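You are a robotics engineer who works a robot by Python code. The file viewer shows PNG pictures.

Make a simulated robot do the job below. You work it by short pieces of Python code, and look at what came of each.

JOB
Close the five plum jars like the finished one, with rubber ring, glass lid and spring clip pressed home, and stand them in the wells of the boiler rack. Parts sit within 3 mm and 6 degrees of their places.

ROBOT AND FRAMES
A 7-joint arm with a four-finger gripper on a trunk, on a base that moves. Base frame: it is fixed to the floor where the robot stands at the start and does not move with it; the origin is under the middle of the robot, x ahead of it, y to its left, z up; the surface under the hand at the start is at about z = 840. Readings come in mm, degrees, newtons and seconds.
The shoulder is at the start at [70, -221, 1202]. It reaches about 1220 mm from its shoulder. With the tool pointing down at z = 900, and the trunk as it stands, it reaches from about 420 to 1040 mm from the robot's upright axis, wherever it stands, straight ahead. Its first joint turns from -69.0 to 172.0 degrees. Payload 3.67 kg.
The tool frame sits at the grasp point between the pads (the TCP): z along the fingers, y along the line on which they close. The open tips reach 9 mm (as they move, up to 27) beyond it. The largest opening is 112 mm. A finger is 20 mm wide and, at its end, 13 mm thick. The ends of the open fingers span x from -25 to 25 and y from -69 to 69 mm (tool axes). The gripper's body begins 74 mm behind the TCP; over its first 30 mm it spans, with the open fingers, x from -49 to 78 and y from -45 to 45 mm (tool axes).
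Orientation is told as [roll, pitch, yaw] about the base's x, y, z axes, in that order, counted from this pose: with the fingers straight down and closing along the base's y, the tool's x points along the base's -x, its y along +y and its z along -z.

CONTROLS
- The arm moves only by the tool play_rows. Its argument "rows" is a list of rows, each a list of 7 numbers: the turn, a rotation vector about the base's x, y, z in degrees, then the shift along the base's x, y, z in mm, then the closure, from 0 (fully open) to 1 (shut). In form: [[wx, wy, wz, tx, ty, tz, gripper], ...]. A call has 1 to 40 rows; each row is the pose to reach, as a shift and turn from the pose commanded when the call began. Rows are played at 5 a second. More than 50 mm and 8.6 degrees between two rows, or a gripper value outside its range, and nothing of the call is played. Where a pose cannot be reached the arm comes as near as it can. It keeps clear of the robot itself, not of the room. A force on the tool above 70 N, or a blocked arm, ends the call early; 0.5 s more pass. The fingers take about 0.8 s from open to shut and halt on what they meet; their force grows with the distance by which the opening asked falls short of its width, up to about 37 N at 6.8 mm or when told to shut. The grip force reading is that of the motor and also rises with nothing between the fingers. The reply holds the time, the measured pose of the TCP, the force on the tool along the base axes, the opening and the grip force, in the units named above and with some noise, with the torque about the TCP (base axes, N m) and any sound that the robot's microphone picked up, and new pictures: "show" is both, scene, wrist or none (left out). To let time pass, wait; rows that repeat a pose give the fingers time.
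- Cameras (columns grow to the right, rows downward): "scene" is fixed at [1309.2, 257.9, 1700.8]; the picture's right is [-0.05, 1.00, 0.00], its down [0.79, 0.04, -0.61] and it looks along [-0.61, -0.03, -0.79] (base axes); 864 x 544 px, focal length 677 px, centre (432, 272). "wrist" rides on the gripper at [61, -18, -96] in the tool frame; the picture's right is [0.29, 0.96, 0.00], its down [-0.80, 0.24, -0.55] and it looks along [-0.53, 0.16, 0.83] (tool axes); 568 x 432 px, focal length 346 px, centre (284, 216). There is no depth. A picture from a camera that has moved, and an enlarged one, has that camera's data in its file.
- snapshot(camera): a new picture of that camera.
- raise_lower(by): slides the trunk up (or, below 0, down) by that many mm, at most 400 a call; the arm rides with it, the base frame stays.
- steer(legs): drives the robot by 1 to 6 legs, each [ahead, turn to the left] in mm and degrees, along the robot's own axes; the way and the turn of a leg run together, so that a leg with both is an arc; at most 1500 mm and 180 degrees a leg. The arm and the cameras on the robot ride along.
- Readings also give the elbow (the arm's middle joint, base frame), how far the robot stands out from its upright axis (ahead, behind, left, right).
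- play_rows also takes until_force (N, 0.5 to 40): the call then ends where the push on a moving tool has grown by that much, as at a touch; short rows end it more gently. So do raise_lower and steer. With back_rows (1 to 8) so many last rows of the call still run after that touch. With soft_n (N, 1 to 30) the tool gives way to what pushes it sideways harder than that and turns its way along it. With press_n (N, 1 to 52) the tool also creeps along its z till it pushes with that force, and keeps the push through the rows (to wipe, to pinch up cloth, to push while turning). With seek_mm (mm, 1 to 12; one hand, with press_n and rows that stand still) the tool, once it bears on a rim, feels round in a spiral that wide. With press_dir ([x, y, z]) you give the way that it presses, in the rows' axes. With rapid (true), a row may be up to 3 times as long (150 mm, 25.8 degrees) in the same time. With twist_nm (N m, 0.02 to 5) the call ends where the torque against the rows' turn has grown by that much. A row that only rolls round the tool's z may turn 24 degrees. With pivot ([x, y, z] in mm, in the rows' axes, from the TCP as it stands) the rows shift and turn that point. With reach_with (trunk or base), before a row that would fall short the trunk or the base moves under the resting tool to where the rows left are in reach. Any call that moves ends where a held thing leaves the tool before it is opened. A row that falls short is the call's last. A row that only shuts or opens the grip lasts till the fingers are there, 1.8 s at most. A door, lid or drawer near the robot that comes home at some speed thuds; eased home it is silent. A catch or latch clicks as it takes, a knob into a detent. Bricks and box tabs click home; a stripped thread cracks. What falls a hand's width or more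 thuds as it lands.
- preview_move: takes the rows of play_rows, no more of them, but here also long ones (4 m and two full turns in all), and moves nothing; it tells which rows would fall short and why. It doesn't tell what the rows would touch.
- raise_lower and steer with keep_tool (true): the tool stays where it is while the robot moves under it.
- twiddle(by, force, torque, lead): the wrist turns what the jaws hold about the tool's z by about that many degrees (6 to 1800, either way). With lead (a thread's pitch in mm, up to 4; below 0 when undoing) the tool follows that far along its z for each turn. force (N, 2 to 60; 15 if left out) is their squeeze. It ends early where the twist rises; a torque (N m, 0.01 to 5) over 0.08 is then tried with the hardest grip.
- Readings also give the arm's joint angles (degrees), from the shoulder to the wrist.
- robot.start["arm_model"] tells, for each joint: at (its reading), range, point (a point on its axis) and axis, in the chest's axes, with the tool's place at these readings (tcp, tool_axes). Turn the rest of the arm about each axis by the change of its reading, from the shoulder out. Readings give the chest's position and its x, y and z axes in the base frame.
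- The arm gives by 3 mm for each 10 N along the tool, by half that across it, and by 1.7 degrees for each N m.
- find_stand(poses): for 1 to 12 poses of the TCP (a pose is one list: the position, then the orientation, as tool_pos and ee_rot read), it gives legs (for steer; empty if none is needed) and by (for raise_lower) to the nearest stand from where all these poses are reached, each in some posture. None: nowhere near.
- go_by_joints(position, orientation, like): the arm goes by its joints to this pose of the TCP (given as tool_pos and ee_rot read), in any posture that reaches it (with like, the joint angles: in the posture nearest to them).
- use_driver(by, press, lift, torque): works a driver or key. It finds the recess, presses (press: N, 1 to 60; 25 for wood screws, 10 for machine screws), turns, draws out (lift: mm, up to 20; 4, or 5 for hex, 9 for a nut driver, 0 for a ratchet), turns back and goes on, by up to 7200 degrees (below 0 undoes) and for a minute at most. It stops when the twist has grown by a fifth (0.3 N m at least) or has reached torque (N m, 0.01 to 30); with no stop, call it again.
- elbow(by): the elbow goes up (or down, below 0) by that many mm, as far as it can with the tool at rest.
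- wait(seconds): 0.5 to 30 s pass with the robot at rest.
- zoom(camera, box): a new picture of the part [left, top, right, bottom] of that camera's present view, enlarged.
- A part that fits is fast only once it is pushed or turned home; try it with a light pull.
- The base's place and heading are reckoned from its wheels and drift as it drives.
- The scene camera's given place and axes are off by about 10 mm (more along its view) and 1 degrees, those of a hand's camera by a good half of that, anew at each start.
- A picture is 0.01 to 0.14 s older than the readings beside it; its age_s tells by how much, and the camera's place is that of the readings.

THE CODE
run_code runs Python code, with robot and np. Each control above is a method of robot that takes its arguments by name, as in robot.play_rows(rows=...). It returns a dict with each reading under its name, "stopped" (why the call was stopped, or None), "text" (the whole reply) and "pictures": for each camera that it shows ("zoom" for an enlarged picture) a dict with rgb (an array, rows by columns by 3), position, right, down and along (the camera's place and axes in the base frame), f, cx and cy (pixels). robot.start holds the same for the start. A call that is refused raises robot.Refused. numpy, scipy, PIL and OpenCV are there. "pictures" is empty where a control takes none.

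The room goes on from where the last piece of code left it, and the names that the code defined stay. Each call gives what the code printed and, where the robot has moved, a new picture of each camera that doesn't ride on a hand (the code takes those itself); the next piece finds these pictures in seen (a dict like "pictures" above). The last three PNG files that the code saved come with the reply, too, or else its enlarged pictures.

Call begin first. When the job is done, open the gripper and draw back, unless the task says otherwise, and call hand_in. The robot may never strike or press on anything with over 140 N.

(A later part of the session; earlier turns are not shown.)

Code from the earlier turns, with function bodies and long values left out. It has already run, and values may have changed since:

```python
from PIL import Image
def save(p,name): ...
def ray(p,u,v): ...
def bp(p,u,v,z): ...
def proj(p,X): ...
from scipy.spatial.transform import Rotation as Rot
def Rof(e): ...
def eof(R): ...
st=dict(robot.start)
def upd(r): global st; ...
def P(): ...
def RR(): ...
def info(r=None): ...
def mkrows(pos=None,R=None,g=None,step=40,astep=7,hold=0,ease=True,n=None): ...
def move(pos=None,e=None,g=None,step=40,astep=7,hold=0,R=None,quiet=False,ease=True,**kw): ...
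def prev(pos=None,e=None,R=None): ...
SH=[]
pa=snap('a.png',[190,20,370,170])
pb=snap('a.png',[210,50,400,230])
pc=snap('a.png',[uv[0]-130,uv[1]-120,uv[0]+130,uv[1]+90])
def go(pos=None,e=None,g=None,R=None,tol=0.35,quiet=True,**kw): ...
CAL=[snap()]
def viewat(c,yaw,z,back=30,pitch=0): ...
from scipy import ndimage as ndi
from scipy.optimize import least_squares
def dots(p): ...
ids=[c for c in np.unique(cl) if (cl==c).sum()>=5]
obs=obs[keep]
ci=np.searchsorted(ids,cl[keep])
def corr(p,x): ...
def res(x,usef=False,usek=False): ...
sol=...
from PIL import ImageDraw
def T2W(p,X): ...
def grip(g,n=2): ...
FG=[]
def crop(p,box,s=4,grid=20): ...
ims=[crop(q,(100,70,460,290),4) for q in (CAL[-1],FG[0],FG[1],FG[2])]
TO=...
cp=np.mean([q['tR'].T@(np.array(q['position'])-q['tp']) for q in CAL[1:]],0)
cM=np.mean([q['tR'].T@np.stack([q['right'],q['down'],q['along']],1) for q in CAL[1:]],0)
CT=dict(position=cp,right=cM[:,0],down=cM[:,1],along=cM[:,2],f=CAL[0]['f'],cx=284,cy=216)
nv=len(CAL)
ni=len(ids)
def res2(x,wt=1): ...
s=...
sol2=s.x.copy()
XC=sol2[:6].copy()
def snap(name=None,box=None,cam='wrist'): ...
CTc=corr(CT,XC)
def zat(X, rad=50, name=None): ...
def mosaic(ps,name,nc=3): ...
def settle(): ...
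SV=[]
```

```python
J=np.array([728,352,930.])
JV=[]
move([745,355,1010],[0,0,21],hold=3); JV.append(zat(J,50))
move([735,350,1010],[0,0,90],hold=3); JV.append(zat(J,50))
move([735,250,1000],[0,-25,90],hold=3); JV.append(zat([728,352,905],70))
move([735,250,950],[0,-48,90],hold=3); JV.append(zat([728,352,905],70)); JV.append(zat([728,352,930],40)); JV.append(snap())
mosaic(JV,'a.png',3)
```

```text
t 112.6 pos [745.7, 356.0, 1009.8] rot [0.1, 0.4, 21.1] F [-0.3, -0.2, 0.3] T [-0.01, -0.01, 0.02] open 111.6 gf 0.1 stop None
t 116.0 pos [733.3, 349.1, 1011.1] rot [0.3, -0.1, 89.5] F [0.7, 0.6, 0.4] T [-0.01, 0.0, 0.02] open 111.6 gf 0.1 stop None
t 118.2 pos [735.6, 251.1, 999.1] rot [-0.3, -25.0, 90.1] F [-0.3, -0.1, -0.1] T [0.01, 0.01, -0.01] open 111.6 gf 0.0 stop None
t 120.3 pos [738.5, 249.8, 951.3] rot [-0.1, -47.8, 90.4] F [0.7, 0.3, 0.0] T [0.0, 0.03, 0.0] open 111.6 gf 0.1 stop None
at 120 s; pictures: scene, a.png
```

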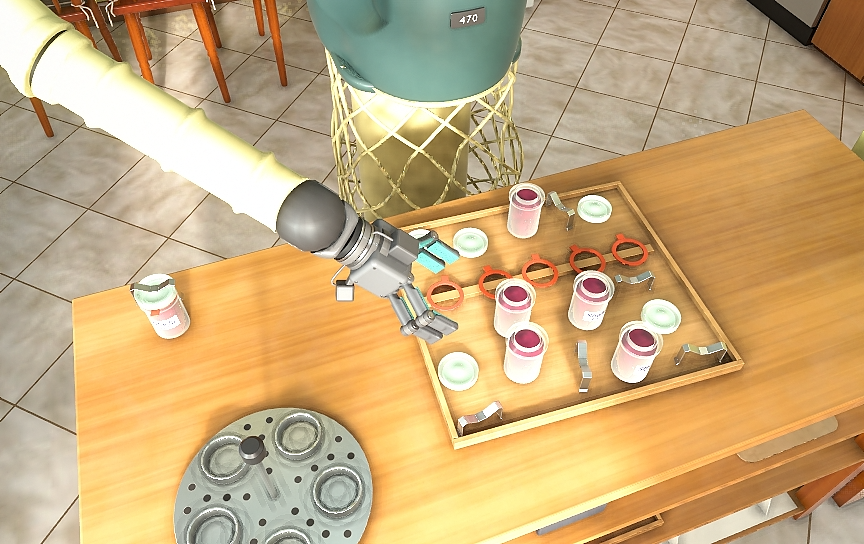

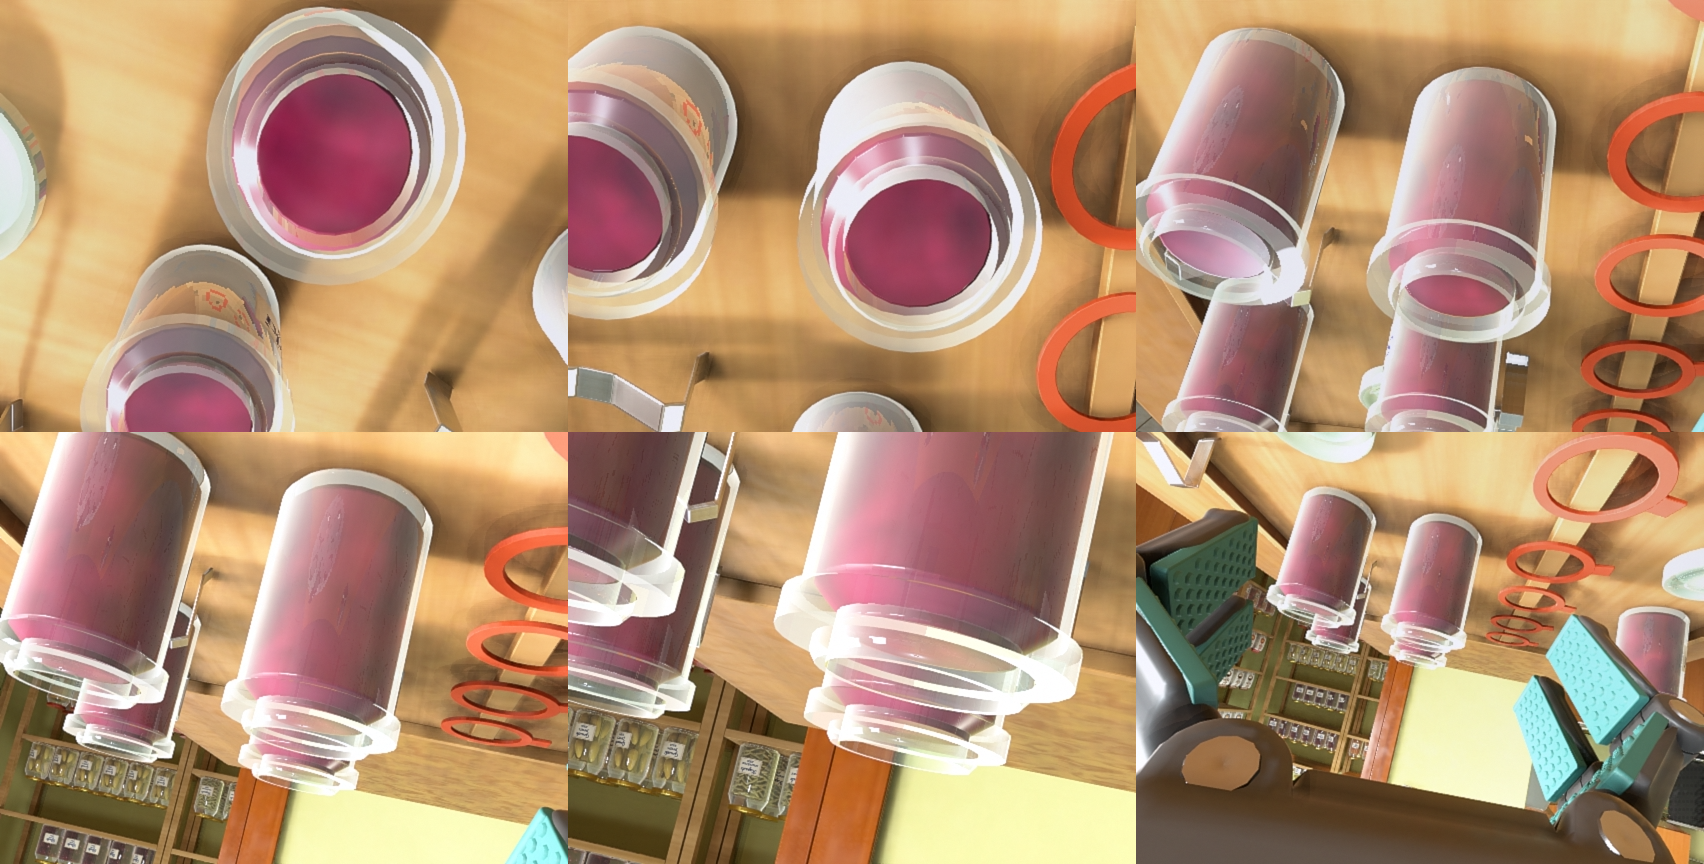

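```python
def tri(prs):
    A=np.zeros((3,3)); b=np.zeros(3)
    for p,u,v in prs:
        o,d=ray(p,u,v); M=np.eye(3)-np.outer(d,d); A+=M; b+=M@o
    X=np.linalg.solve(A,b)
    return X,[np.round(proj(p,X)-[u,v],1).tolist() for p,u,v in prs]
def circ(c,z,r,n=72,a0=0,a1=360):
    a=np.radians(np.linspace(a0,a1,n,endpoint=False)); return np.c_[c[0]+r*np.cos(a),c[1]+r*np.sin(a),np.full(n,z)]
def overlay(p,curves,s=2,cols=('lime','blue','red','yellow','cyan','magenta','black','white'),dots=True):
    im=Image.fromarray(np.asarray(p['rgb'])); im=im.resize((im.width*s,im.height*s),Image.BICUBIC); d=ImageDraw.Draw(im)
    for k,c in enumerate(curves):
        uv=proj(p,np.atleast_2d(c))*s
        for u,v in uv: d.ellipse([u-1.2,v-1.2,u+1.2,v+1.2],fill=cols[k%len(cols)])
    return np.asarray(im)
def fitpts(sets,x0,fix={}):
    # sets: list of (p, [(u,v)...]) ; x=(cx,cy,z,r)
    x0=np.array(x0,float); fr=[i for i in range(4) if i not in fix]
    for i,v in fix.items(): x0[i]=v
    def f(y):
        x=x0.copy(); x[fr]=y; o=[]
        for p,pts in sets:
            uv=proj(p,circ(x[:2],x[2],x[3],1440))
            for q in pts:
                dd=np.linalg.norm(uv-q,axis=1); i=dd.argmin(); t=uv[(i+1)%1440]-uv[i-1]; t/=np.linalg.norm(t)
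                o.append(t[0]*(q[1]-uv[i,1])-t[1]*(q[0]-uv[i,0]))
        return np.array(o)
    s=least_squares(f,x0[fr],diff_step=1e-4); x=x0.copy(); x[fr]=s.x
    return x,s.fun
print(tri([(JV[0],335,154),(JV[1],350,243)]))
x,f=fitpts([(JV[0],[(207,150),(332,284),(465,140),(262,262),(420,245)]),(JV[1],[(231,240),(345,352),(474,232),(270,322),(420,322)])],[728,352,935,30]); print(x,f.round(1))
Image.fromarray(np.vstack([np.hstack([overlay(JV[i],[circ(x[:2],x[2],x[3])]) for i in r]) for r in ((0,1),(2,4))])).save('a.png')
```

```text
(array([712.23762909, 354.5956391 , 924.48978955]), [[0.5, 1.8], [1.3, -1.2]])
[712.53676091 354.58734361 925.80317625  29.36590719] [ 0.5  2.2  1.6  1.1  0.8 -2.9  2.   0.5 -2.  -4. ]
at 120 s; pictures: none, as the robot has not moved
```

View /workdir/runs/start0/a.png

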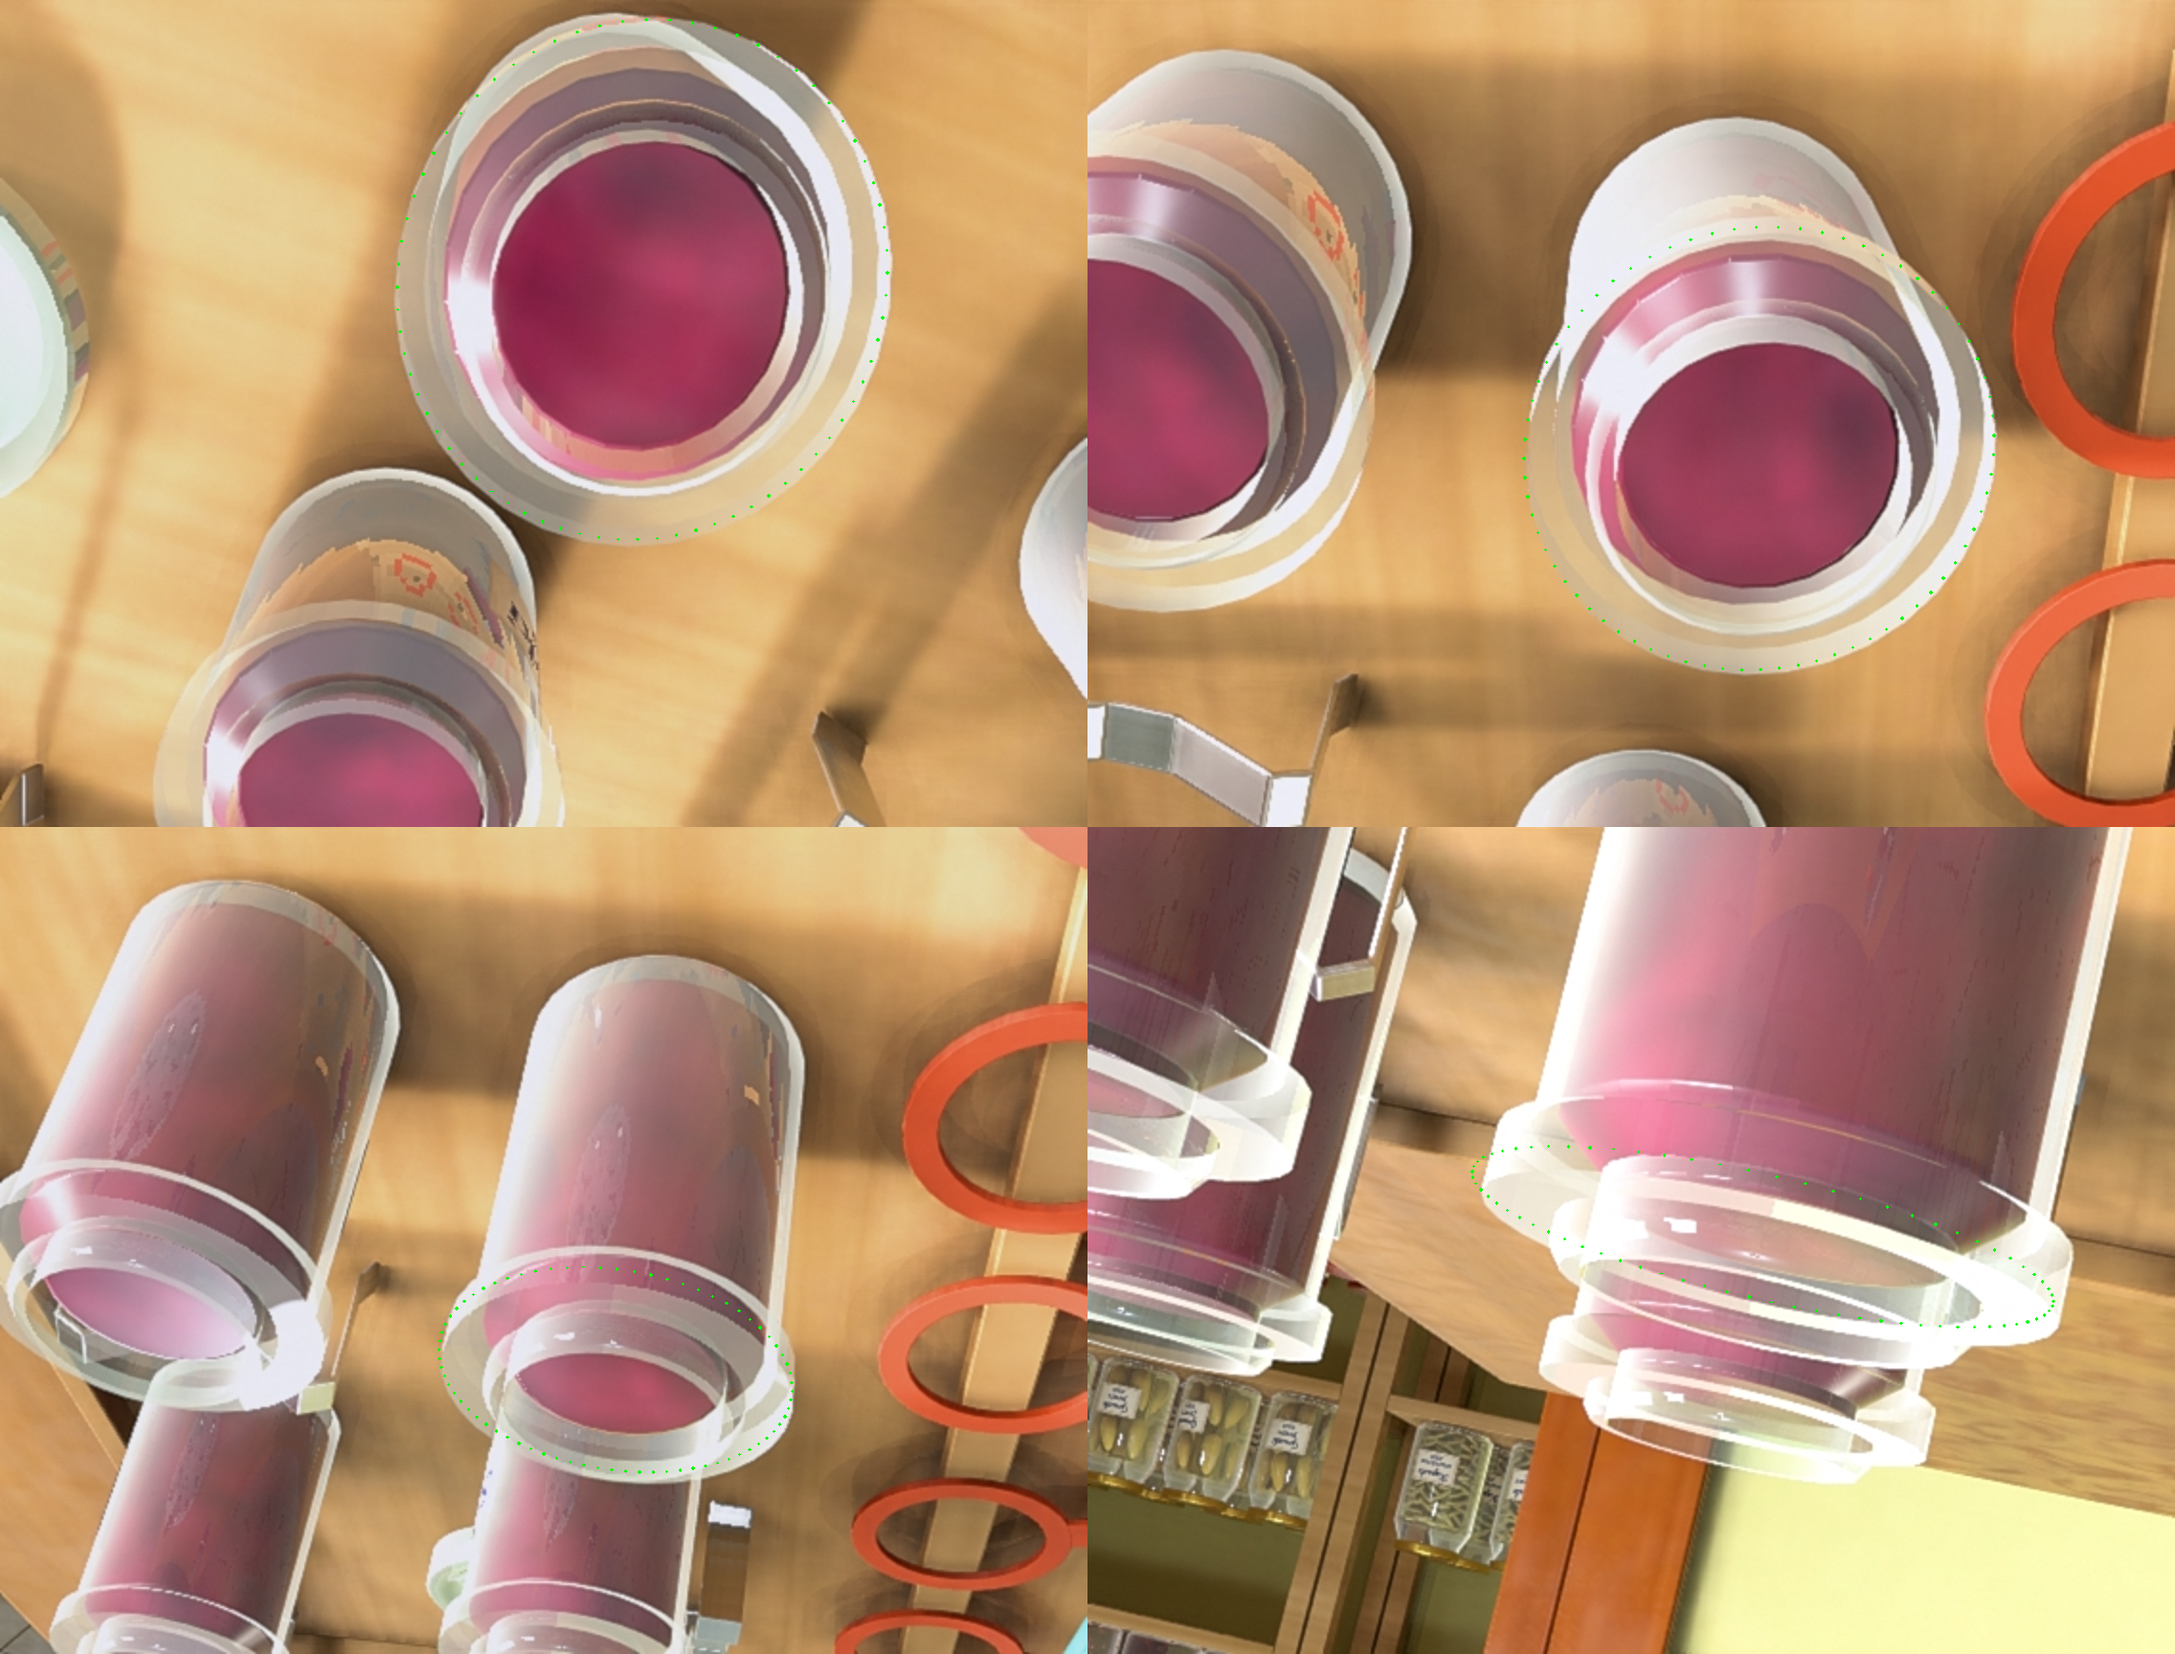

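```python
c=[710.6,354.6]
def jarcurves(c,dz=0): return [circ(c,928+dz,29.3),circ(c,921+dz,29.3),circ(c,935+dz,20.7),circ(c,850+dz,26.3)]
a=overlay(JV[4],jarcurves(c),3)[300:1150,500:1650]; b=overlay(JV[3],jarcurves(c),3)[50:1150,500:1650]
Image.fromarray(np.vstack([a,b])).save('a.png')
robot.wait(seconds=0.5); 
```

```text
at 121 s; pictures: scene, a.png
```

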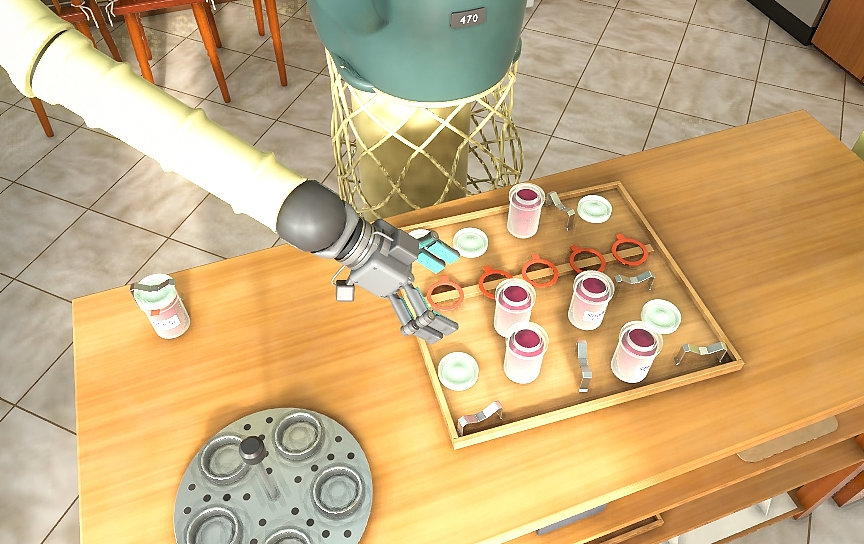

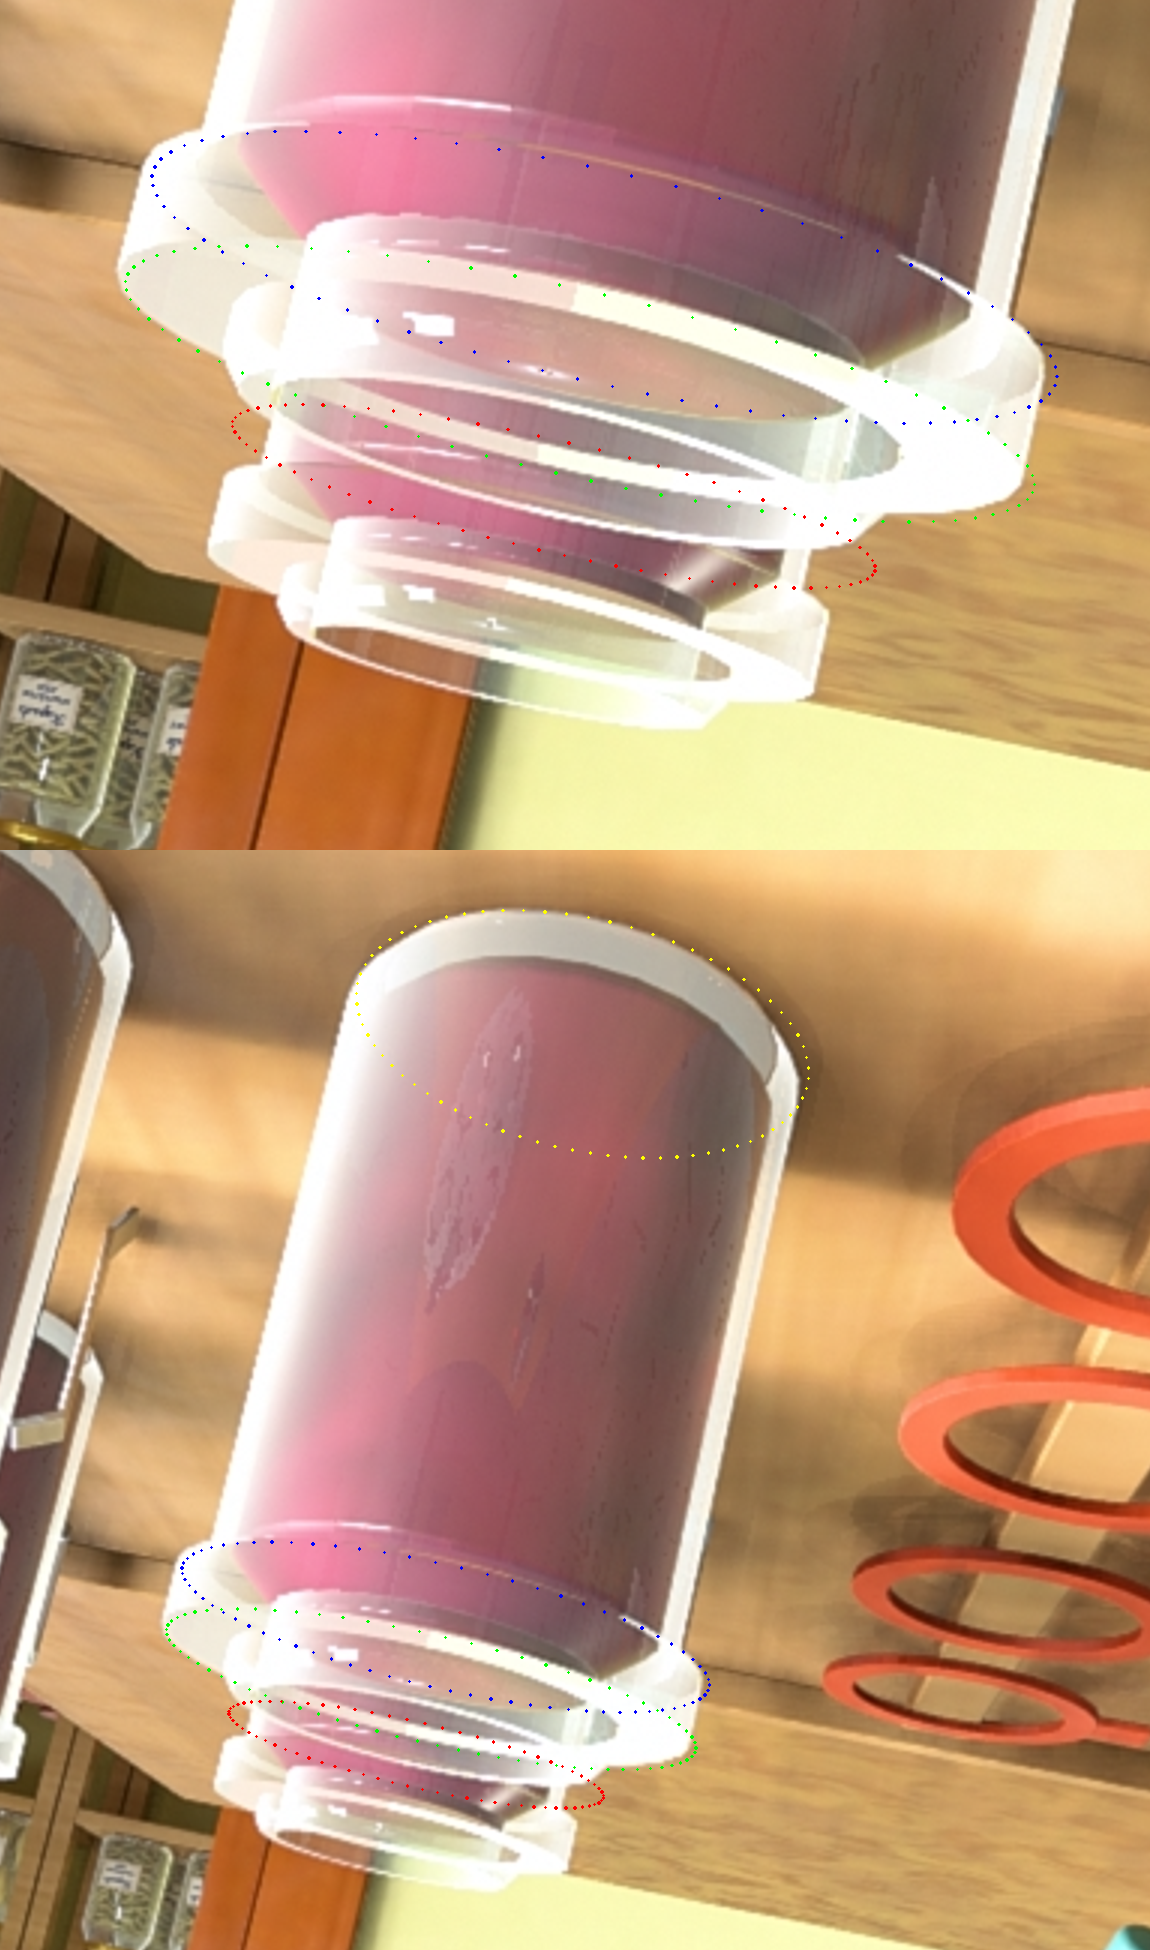

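```python
LV=[]
LV.append(zat([685,255,865],45))
move([790,170,965],[0,-35,90],hold=3); LV.append(snap()); LV.append(zat([808,275,857],40)); LV.append(zat([890,305,865],50))
move([800,190,925],[0,-35,90],hold=3); LV.append(zat([808,275,857],40)); LV.append(zat([890,305,865],50))
mosaic(LV,'a.png',3); print(st['elbow'])
```

```text
t 122.4 pos [786.3, 168.3, 966.5] rot [-0.1, -35.5, 90.0] F [-0.4, 0.7, -0.3] T [0.02, -0.04, -0.02] open 111.6 gf 0.1 stop None
t 123.6 pos [800.0, 191.1, 922.5] rot [0.0, -35.0, 90.0] F [0.4, 0.5, -0.2] T [0.01, 0.01, 0.02] open 111.6 gf 0.1 stop None
[607.1, -295.1, 1367.1]
at 124 s; pictures: scene, a.png
```

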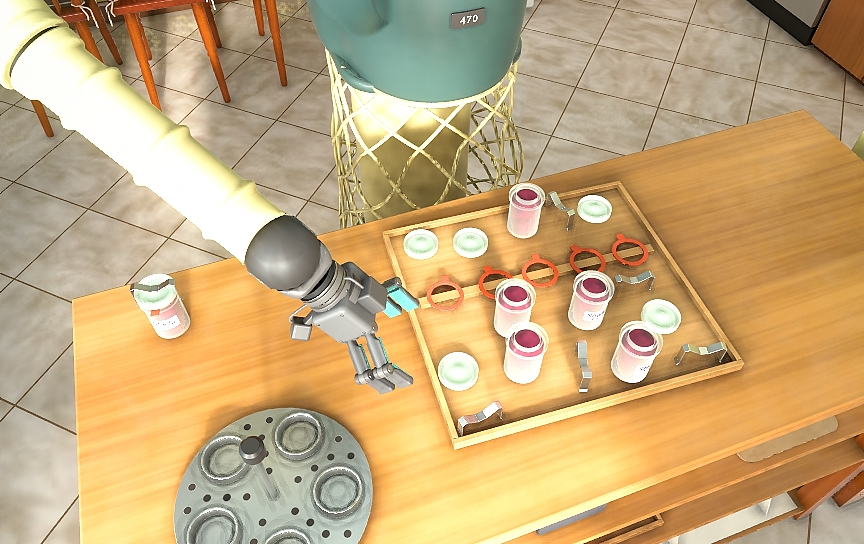

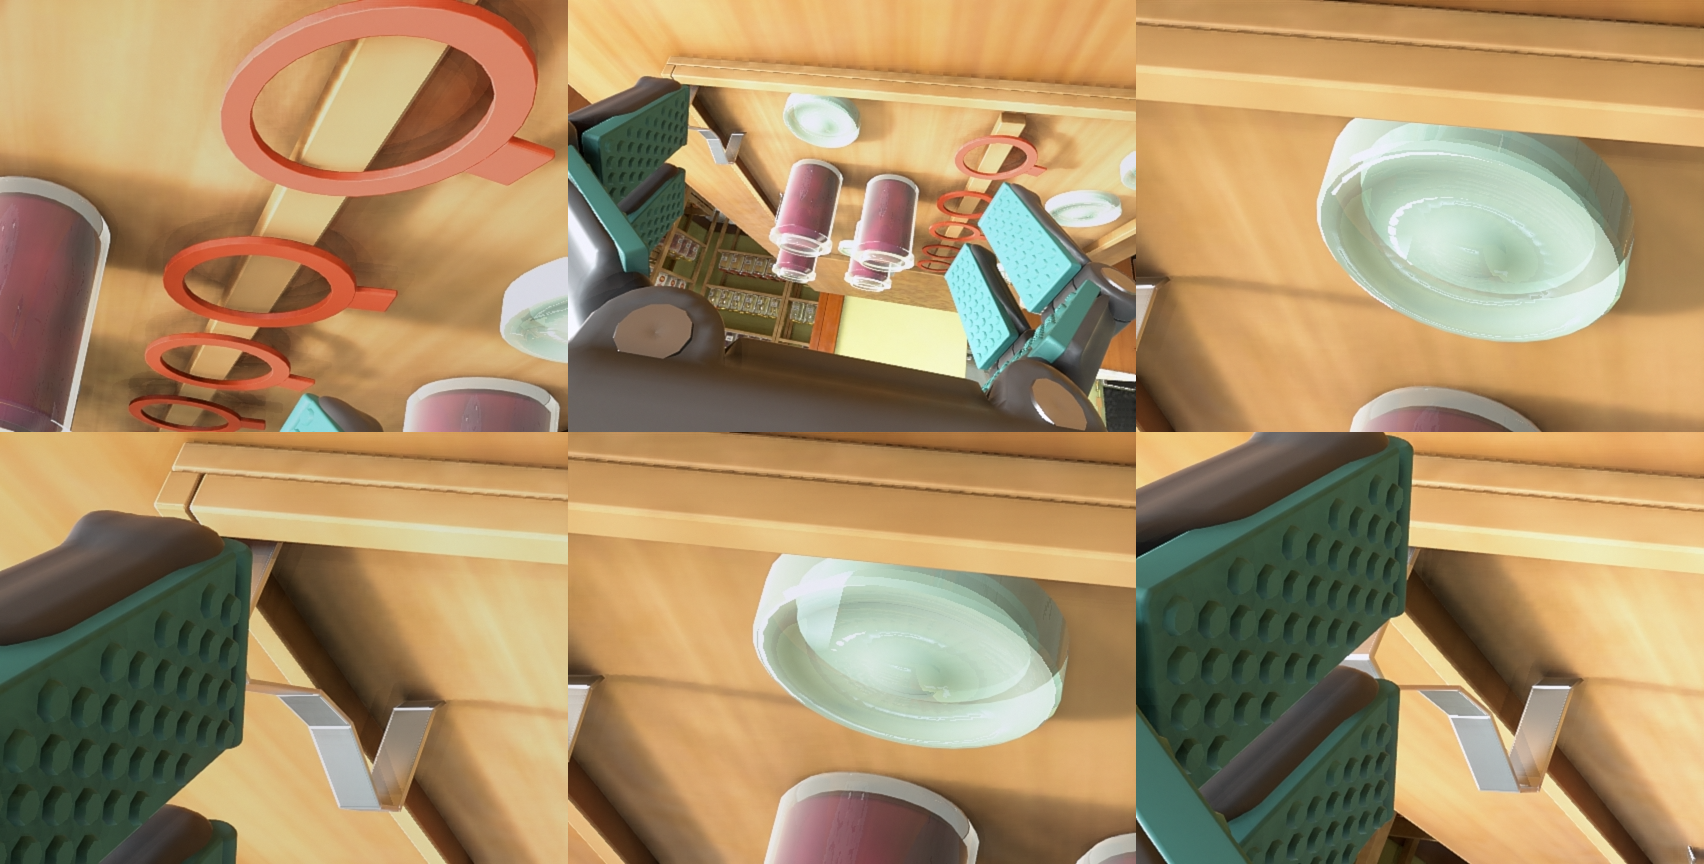

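```python
move([760,190,1050],[0,-10,80],quiet=True)
move([720,250,1060],[0,0,21],hold=2)
r=upd(robot.elbow(by=300)); print(st['elbow'],st['joint angles'])
TV=[]
for ps in ([560,215,1040],[490,400,1040],[640,320,1040],[620,500,1040],[750,540,1040],[790,330,1040]):
    move(ps,[0,0,21],hold=3,quiet=True); print(st['tool_pos'],st['joint angles']); TV.append(snap(None,[110,0,450,258]))
mosaic(TV,'a.png',3)
```

```text
t 127.8 pos [721.4, 249.2, 1060.1] rot [-0.1, 0.3, 21.3] F [0.6, -0.1, -0.6] T [0.0, 0.01, -0.01] open 111.6 gf 0.0 stop None
[480.3, 63.0, 1654.2] [154.0, 6.8, 8.3, 120.9, -16.7, -35.4, 18.4]
[560.0, 216.7, 1039.9] [162.8, 2.5, 10.4, 141.8, -14.3, -22.5, 23.0]
[490.2, 398.7, 1040.8] [161.6, -10.5, 31.7, 132.9, -2.3, -25.9, 35.8]
[641.1, 320.1, 1040.8] [154.9, -1.6, 15.4, 126.0, -10.7, -29.6, 24.4]
[617.9, 501.4, 1039.2] [150.0, -13.4, 26.4, 111.2, -4.5, -36.4, 33.3]
[751.0, 537.4, 1040.2] [139.5, -11.8, 20.6, 92.5, -6.7, -46.0, 27.9]
[790.6, 331.2, 1039.4] [145.0, 2.5, 11.2, 107.4, -13.3, -39.1, 18.6]
at 142 s; pictures: scene, a.png
```

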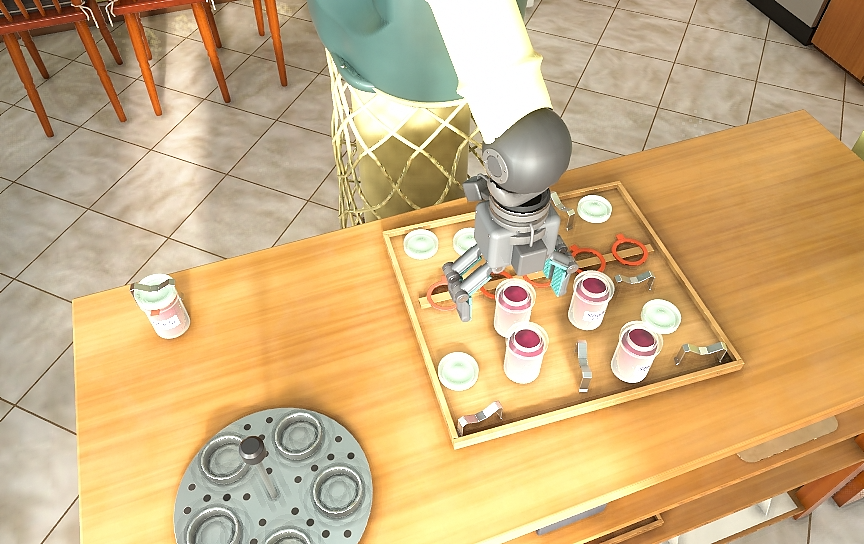

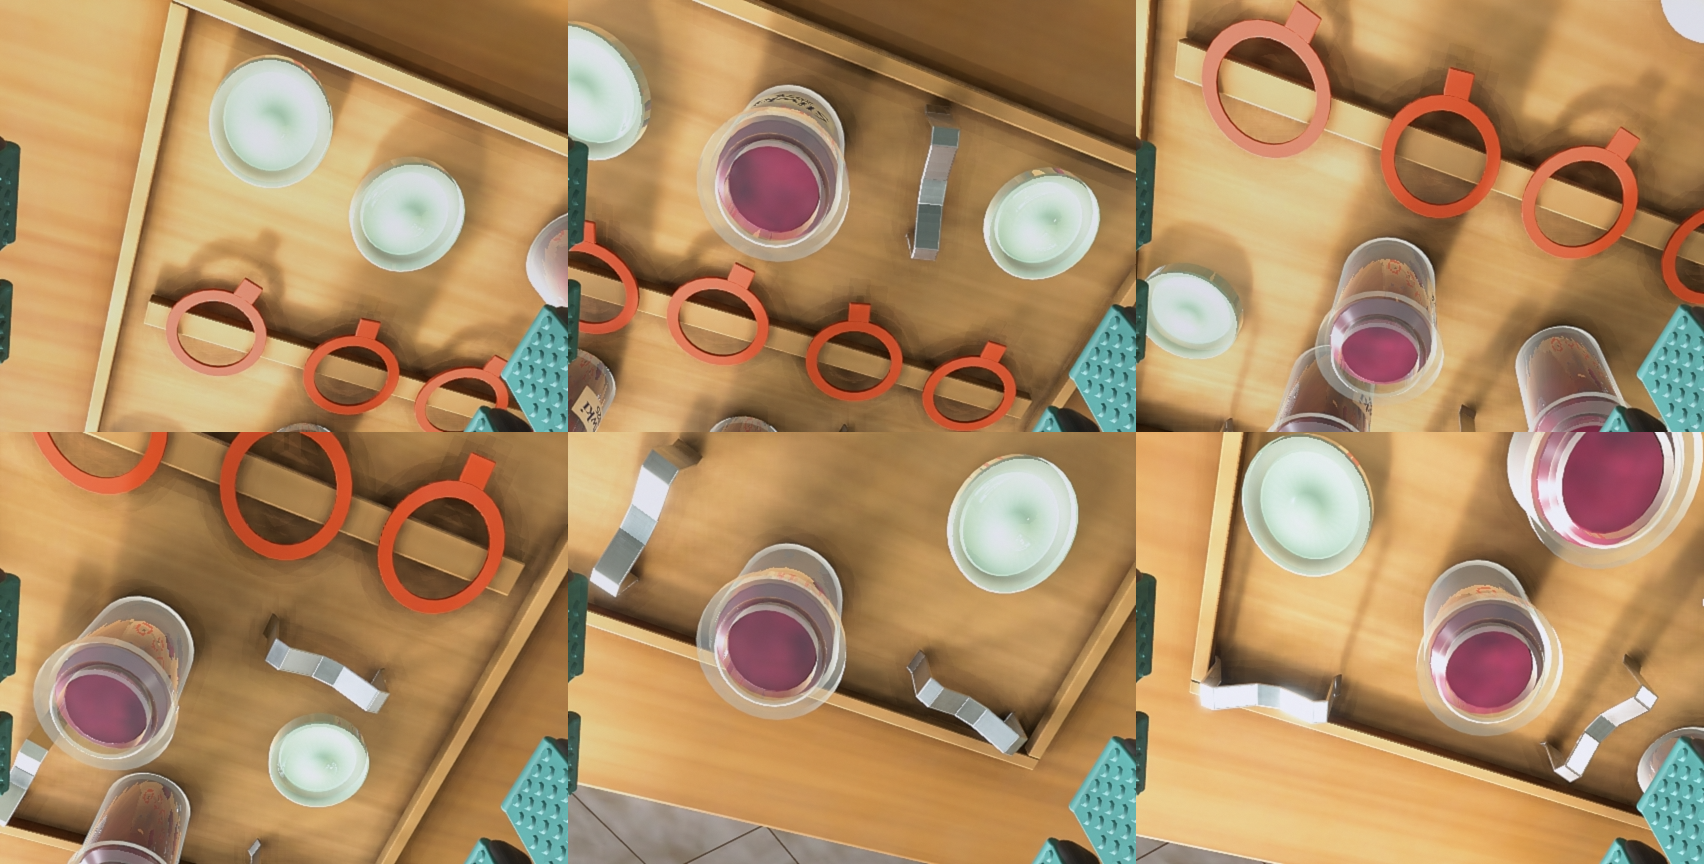

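```python
def hue(p):
    a=np.asarray(p['rgb']).astype(float); a=ndi.gaussian_filter(a,(0.7,0.7,0))
    return a
def redness(p):
    a=hue(p); return -(a[...,1]-a[...,2])/np.maximum(a[...,0]-a[...,2],25)*np.ones(1)
def samp(img,uv): return ndi.map_coordinates(img,[uv[...,1]-0.5,uv[...,0]-0.5],order=1,mode='nearest')
def silpts(p,c,ztop,t,r,inner,ang):
    n=np.c_[np.cos(ang),np.sin(ang)]; xy=np.array(c[:2])+r*n
    facing=((np.array(p['position'])[:2]-xy)*n).sum(1)>0
    z=np.where(facing^inner,ztop-t,ztop)
    return np.c_[xy,z],n
def findedges(p,img,X,n,wmm,sign,thr):
    uv=proj(p,X); uv2=proj(p,X+np.c_[n,np.zeros(len(n))]); 
    tg=proj(p,X+np.c_[-n[:,1],n[:,0],np.zeros(len(n))])-uv; tg/=np.linalg.norm(tg,axis=1,keepdims=True)
    nn=np.c_[tg[:,1],-tg[:,0]]; sc=((uv2-uv)*nn).sum(1); nn*=np.sign(sc)[:,None]; sc=np.abs(sc)
    w=max(3,wmm*np.median(sc)); s=np.arange(-w,w+0.01,0.25)
    pr=np.mean([samp(img,uv[:,None]+s[None,:,None]*nn[:,None]+k*tg[:,None]) for k in (-1,0,1)],0)
    g=ndi.gaussian_filter1d(pr,3,axis=1,order=1,mode='nearest')*4
    g=np.abs(g) if sign==0 else g*sign
    i=g.argmax(1); e=uv+s[i][:,None]*nn; H,Wd=img.shape
    ok=(g.max(1)>thr)&(i>1)&(i<len(s)-2)&(e[:,0]>3)&(e[:,0]<Wd-3)&(e[:,1]>3)&(e[:,1]<H-3)
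    return e,nn,ok,sc
RG=dict(ro=29.5,ri=22.3,t=2.8)
def fitring(ps,c,free=(0,1),show=False,ws=(5,3,1.5,1)):
    x=np.array([c[0],c[1],c[2],RG['ro'],RG['ri'],RG['t']],float); free=list(free)
    ang=np.radians(np.arange(0,360,4.)); imgs=[redness(p) for p in ps]
    for w in ws:
        O=[]
        for p,img in zip(ps,imgs):
            for inner in (False,True):
                X,n=silpts(p,x,x[2],x[5],x[4 if inner else 3],inner,ang)
                e,nn,ok,sc=findedges(p,img,X,n,w,1 if inner else -1,0.025)
                O.append((p,inner,ang[ok],e[ok],nn[ok],np.median(sc)))
        def f(y):
            z=x.copy(); z[free]=y
            return np.concatenate([((proj(p,silpts(p,z,z[2],z[5],z[4 if inner else 3],inner,a)[0])-e)*nn).sum(1)/sc for p,inner,a,e,nn,sc in O])
        s=least_squares(f,x[free],loss='cauchy',f_scale=0.3); x[free]=s.x
    return x,np.median(np.abs(s.fun)),len(s.fun)
RC=[bp(TV[2],1267-1136,90,866),bp(TV[2],1441-1136,157,866),bp(TV[2],1580-1136,203,866),bp(TV[3],286,490-432,866),bp(TV[3],441,547-432,866)]
print(np.round(RC,1))
for k,vs in ((0,[0,2]),(1,[0,2]),(2,[1,2]),(3,[1,3]),(4,[1,3])):
    x,m,n=fitring([TV[i] for i in vs],RC[k],free=range(6)); print(k,x.round(2),round(m,2),n)
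x,m,n=fitring([TV[0],TV[2],LV[0]],RC[0],free=range(6)); print(x.round(2),m,n)
x,m,n=fitring([LV[0]],x,free=(0,1,4,5)); print(x.round(2),m,n)
settle();
```

```text
[[664.7 253.9 866. ]
 [638.9 333.4 866. ]
 [613.1 401.6 866. ]
 [587.9 479.6 866. ]
 [562.3 549.1 866. ]]
0 [667.23 254.07 860.39  29.35  22.33   1.4 ] 0.14 302
1 [641.05 334.99 861.49  29.34  21.96   2.55] 0.16 347
2 [614.46 403.85 862.52  29.18  22.2    2.88] 0.41 338
3 [587.97 481.02 860.57  29.71  21.52   1.55] 0.37 322
4 [563.44 552.04 861.56  29.37  21.96   2.38] 0.23 338
[667.36 254.06 860.    29.42  22.35   1.3 ] 0.16754570246536235 367
[666.31 252.34 860.    29.5   22.22   1.9 ] 0.14029538594661684 141
at 143 s; pictures: scene
```

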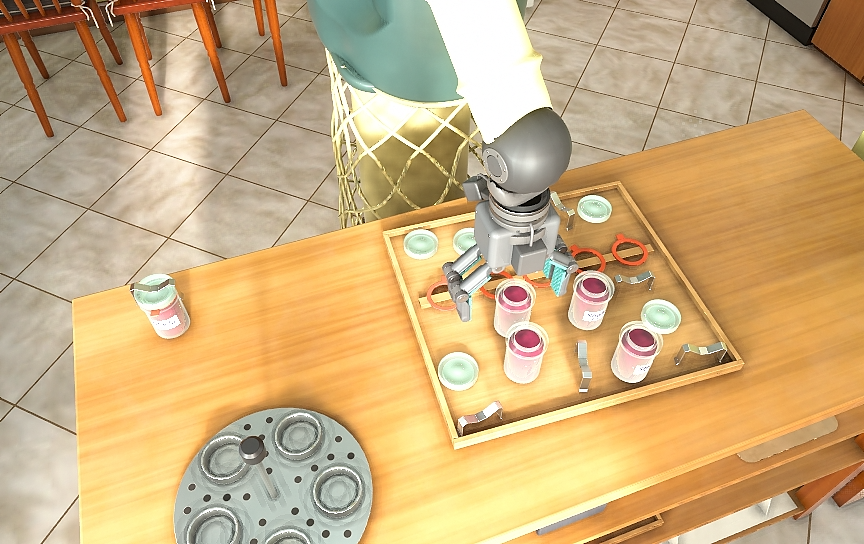

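```python
PA,PB,PC=[corr(q,XC) for q in (pa,pb,pc)]
A=[(101,209),(135,216),(243,210),(305,216),(407,240),(441,241)]
B=[(152,347),(176,360),(252,336),(300,341),(363,388),(391,384)]
Cc=[(165,308),(186,322),(258,300),(301,307),(355,359),(384,353)]
XS=[]
for a,b,c_ in zip(A,B,Cc):
    X,e=tri([(PA,*a),(PB,*b),(PC,*c_)]); XS.append(X); print(X.round(1),e)
XS=np.array(XS); ax=XS[-1]-XS[0]; ax[2]=0; ax/=np.linalg.norm(ax); print('clip az',np.degrees(np.arctan2(ax[1],ax[0])),((XS-XS.mean(0))@ax).round(1))
far=[(101,275),(136,283),(241,273),(301,279),(400,306),(434,305)]
print('width',[np.linalg.norm(bp(PA,*f,X[2])-bp(PA,*a,X[2])).round(1) for f,a,X in zip(far,A,XS)])
for a,b,c_ in (((112,163),(166,238),(186,186)),((435,193),(410,275),(416,236))):
    X,e=tri([(PA,*a),(PB,*b),(PC,*c_)]); print('foot',X.round(1),((X-XS.mean(0))@ax).round(1),e)
x,f=fitpts([(PB,[(176,280),(215,245),(270,237),(340,256),(388,297)]),(PC,[(190,228),(230,224),(290,232),(350,250),(392,272)]),(PA,[(275,64),(200,85),(350,90)])],[738,-166,926,29.3],fix={3:29.3}); print('ring bottom',x.round(1),f.round(1))
x2,f=fitpts([(PA,[(123,255),(150,325),(200,368),(265,383),(330,370),(400,308),(423,230)])],[738,-166,940,29.3],fix={3:29.3}); print('lid top',x2.round(1),f.round(1))
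t1,t2=bp(PA,232,408,x[2]+2.5),bp(PA,284,411,x[2]+2.5); print('tab',t1,t2,np.linalg.norm(t1-t2),(t1+t2)/2-x2[:3])
move([700,250,1150],[0,0,21],quiet=True); move([700,100,1150],[0,0,21],hold=2,quiet=True)
ZS=[snap(None,b,'scene') for b in ([130,265,230,345],[550,260,650,340],[590,310,690,390])]
mosaic(ZS,'a.png',2)
```

```text
[ 733.2 -193.   943.3] [[7.8, 0.3], [-2.6, 1.4], [-2.6, -1.4]]
[ 731.8 -186.6  945.8] [[8.8, 0.5], [-3.0, 0.9], [-2.8, -1.2]]
[ 727.8 -169.1  935.4] [[5.3, -0.3], [-2.0, 1.1], [-1.7, -1.3]]
[ 725.5 -157.4  934.6] [[7.1, -0.6], [-3.5, 1.0], [-1.4, -1.5]]
[ 721.6 -140.3  945.1] [[3.7, -0.5], [-1.9, 0.5], [-0.6, -0.9]]
[ 720.7 -133.3  942. ] [[5.6, 0.4], [-1.7, -0.9], [-2.0, -0.4]]
clip az 101.78210212060517 [-30.4 -23.9  -5.9   6.   23.6  30.6]
width [np.float64(11.9), np.float64(11.9), np.float64(11.8), np.float64(11.9), np.float64(12.1), np.float64(12.0)]
foot [ 733.6 -195.8  909. ] -33.3 [[7.8, 0.9], [-2.2, 0.8], [-3.5, -1.2]]
foot [ 719.3 -131.1  908.6] 33.1 [[3.2, -0.4], [-2.7, 0.2], [0.3, -0.5]]
ring bottom [ 733.1 -161.7  920.    29.3] [-3.2 -2.3 -1.3 -2.9  1.8 -0.3  0.4  2.6  1.1 -0.   2.3  3.5 -3.4]
lid top [ 734.  -163.1  929.9   29.3] [-2.2  1.6  2.3 -0.5 -1.7 -1.2  1.7]
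tab [ 773.25278966 -160.2400668   922.50814595] [ 770.49951523 -149.02808556  922.50814595] 11.545087416844476 [37.89002736  8.44126942 -7.41132131]
at 147 s; pictures: scene, a.png
```

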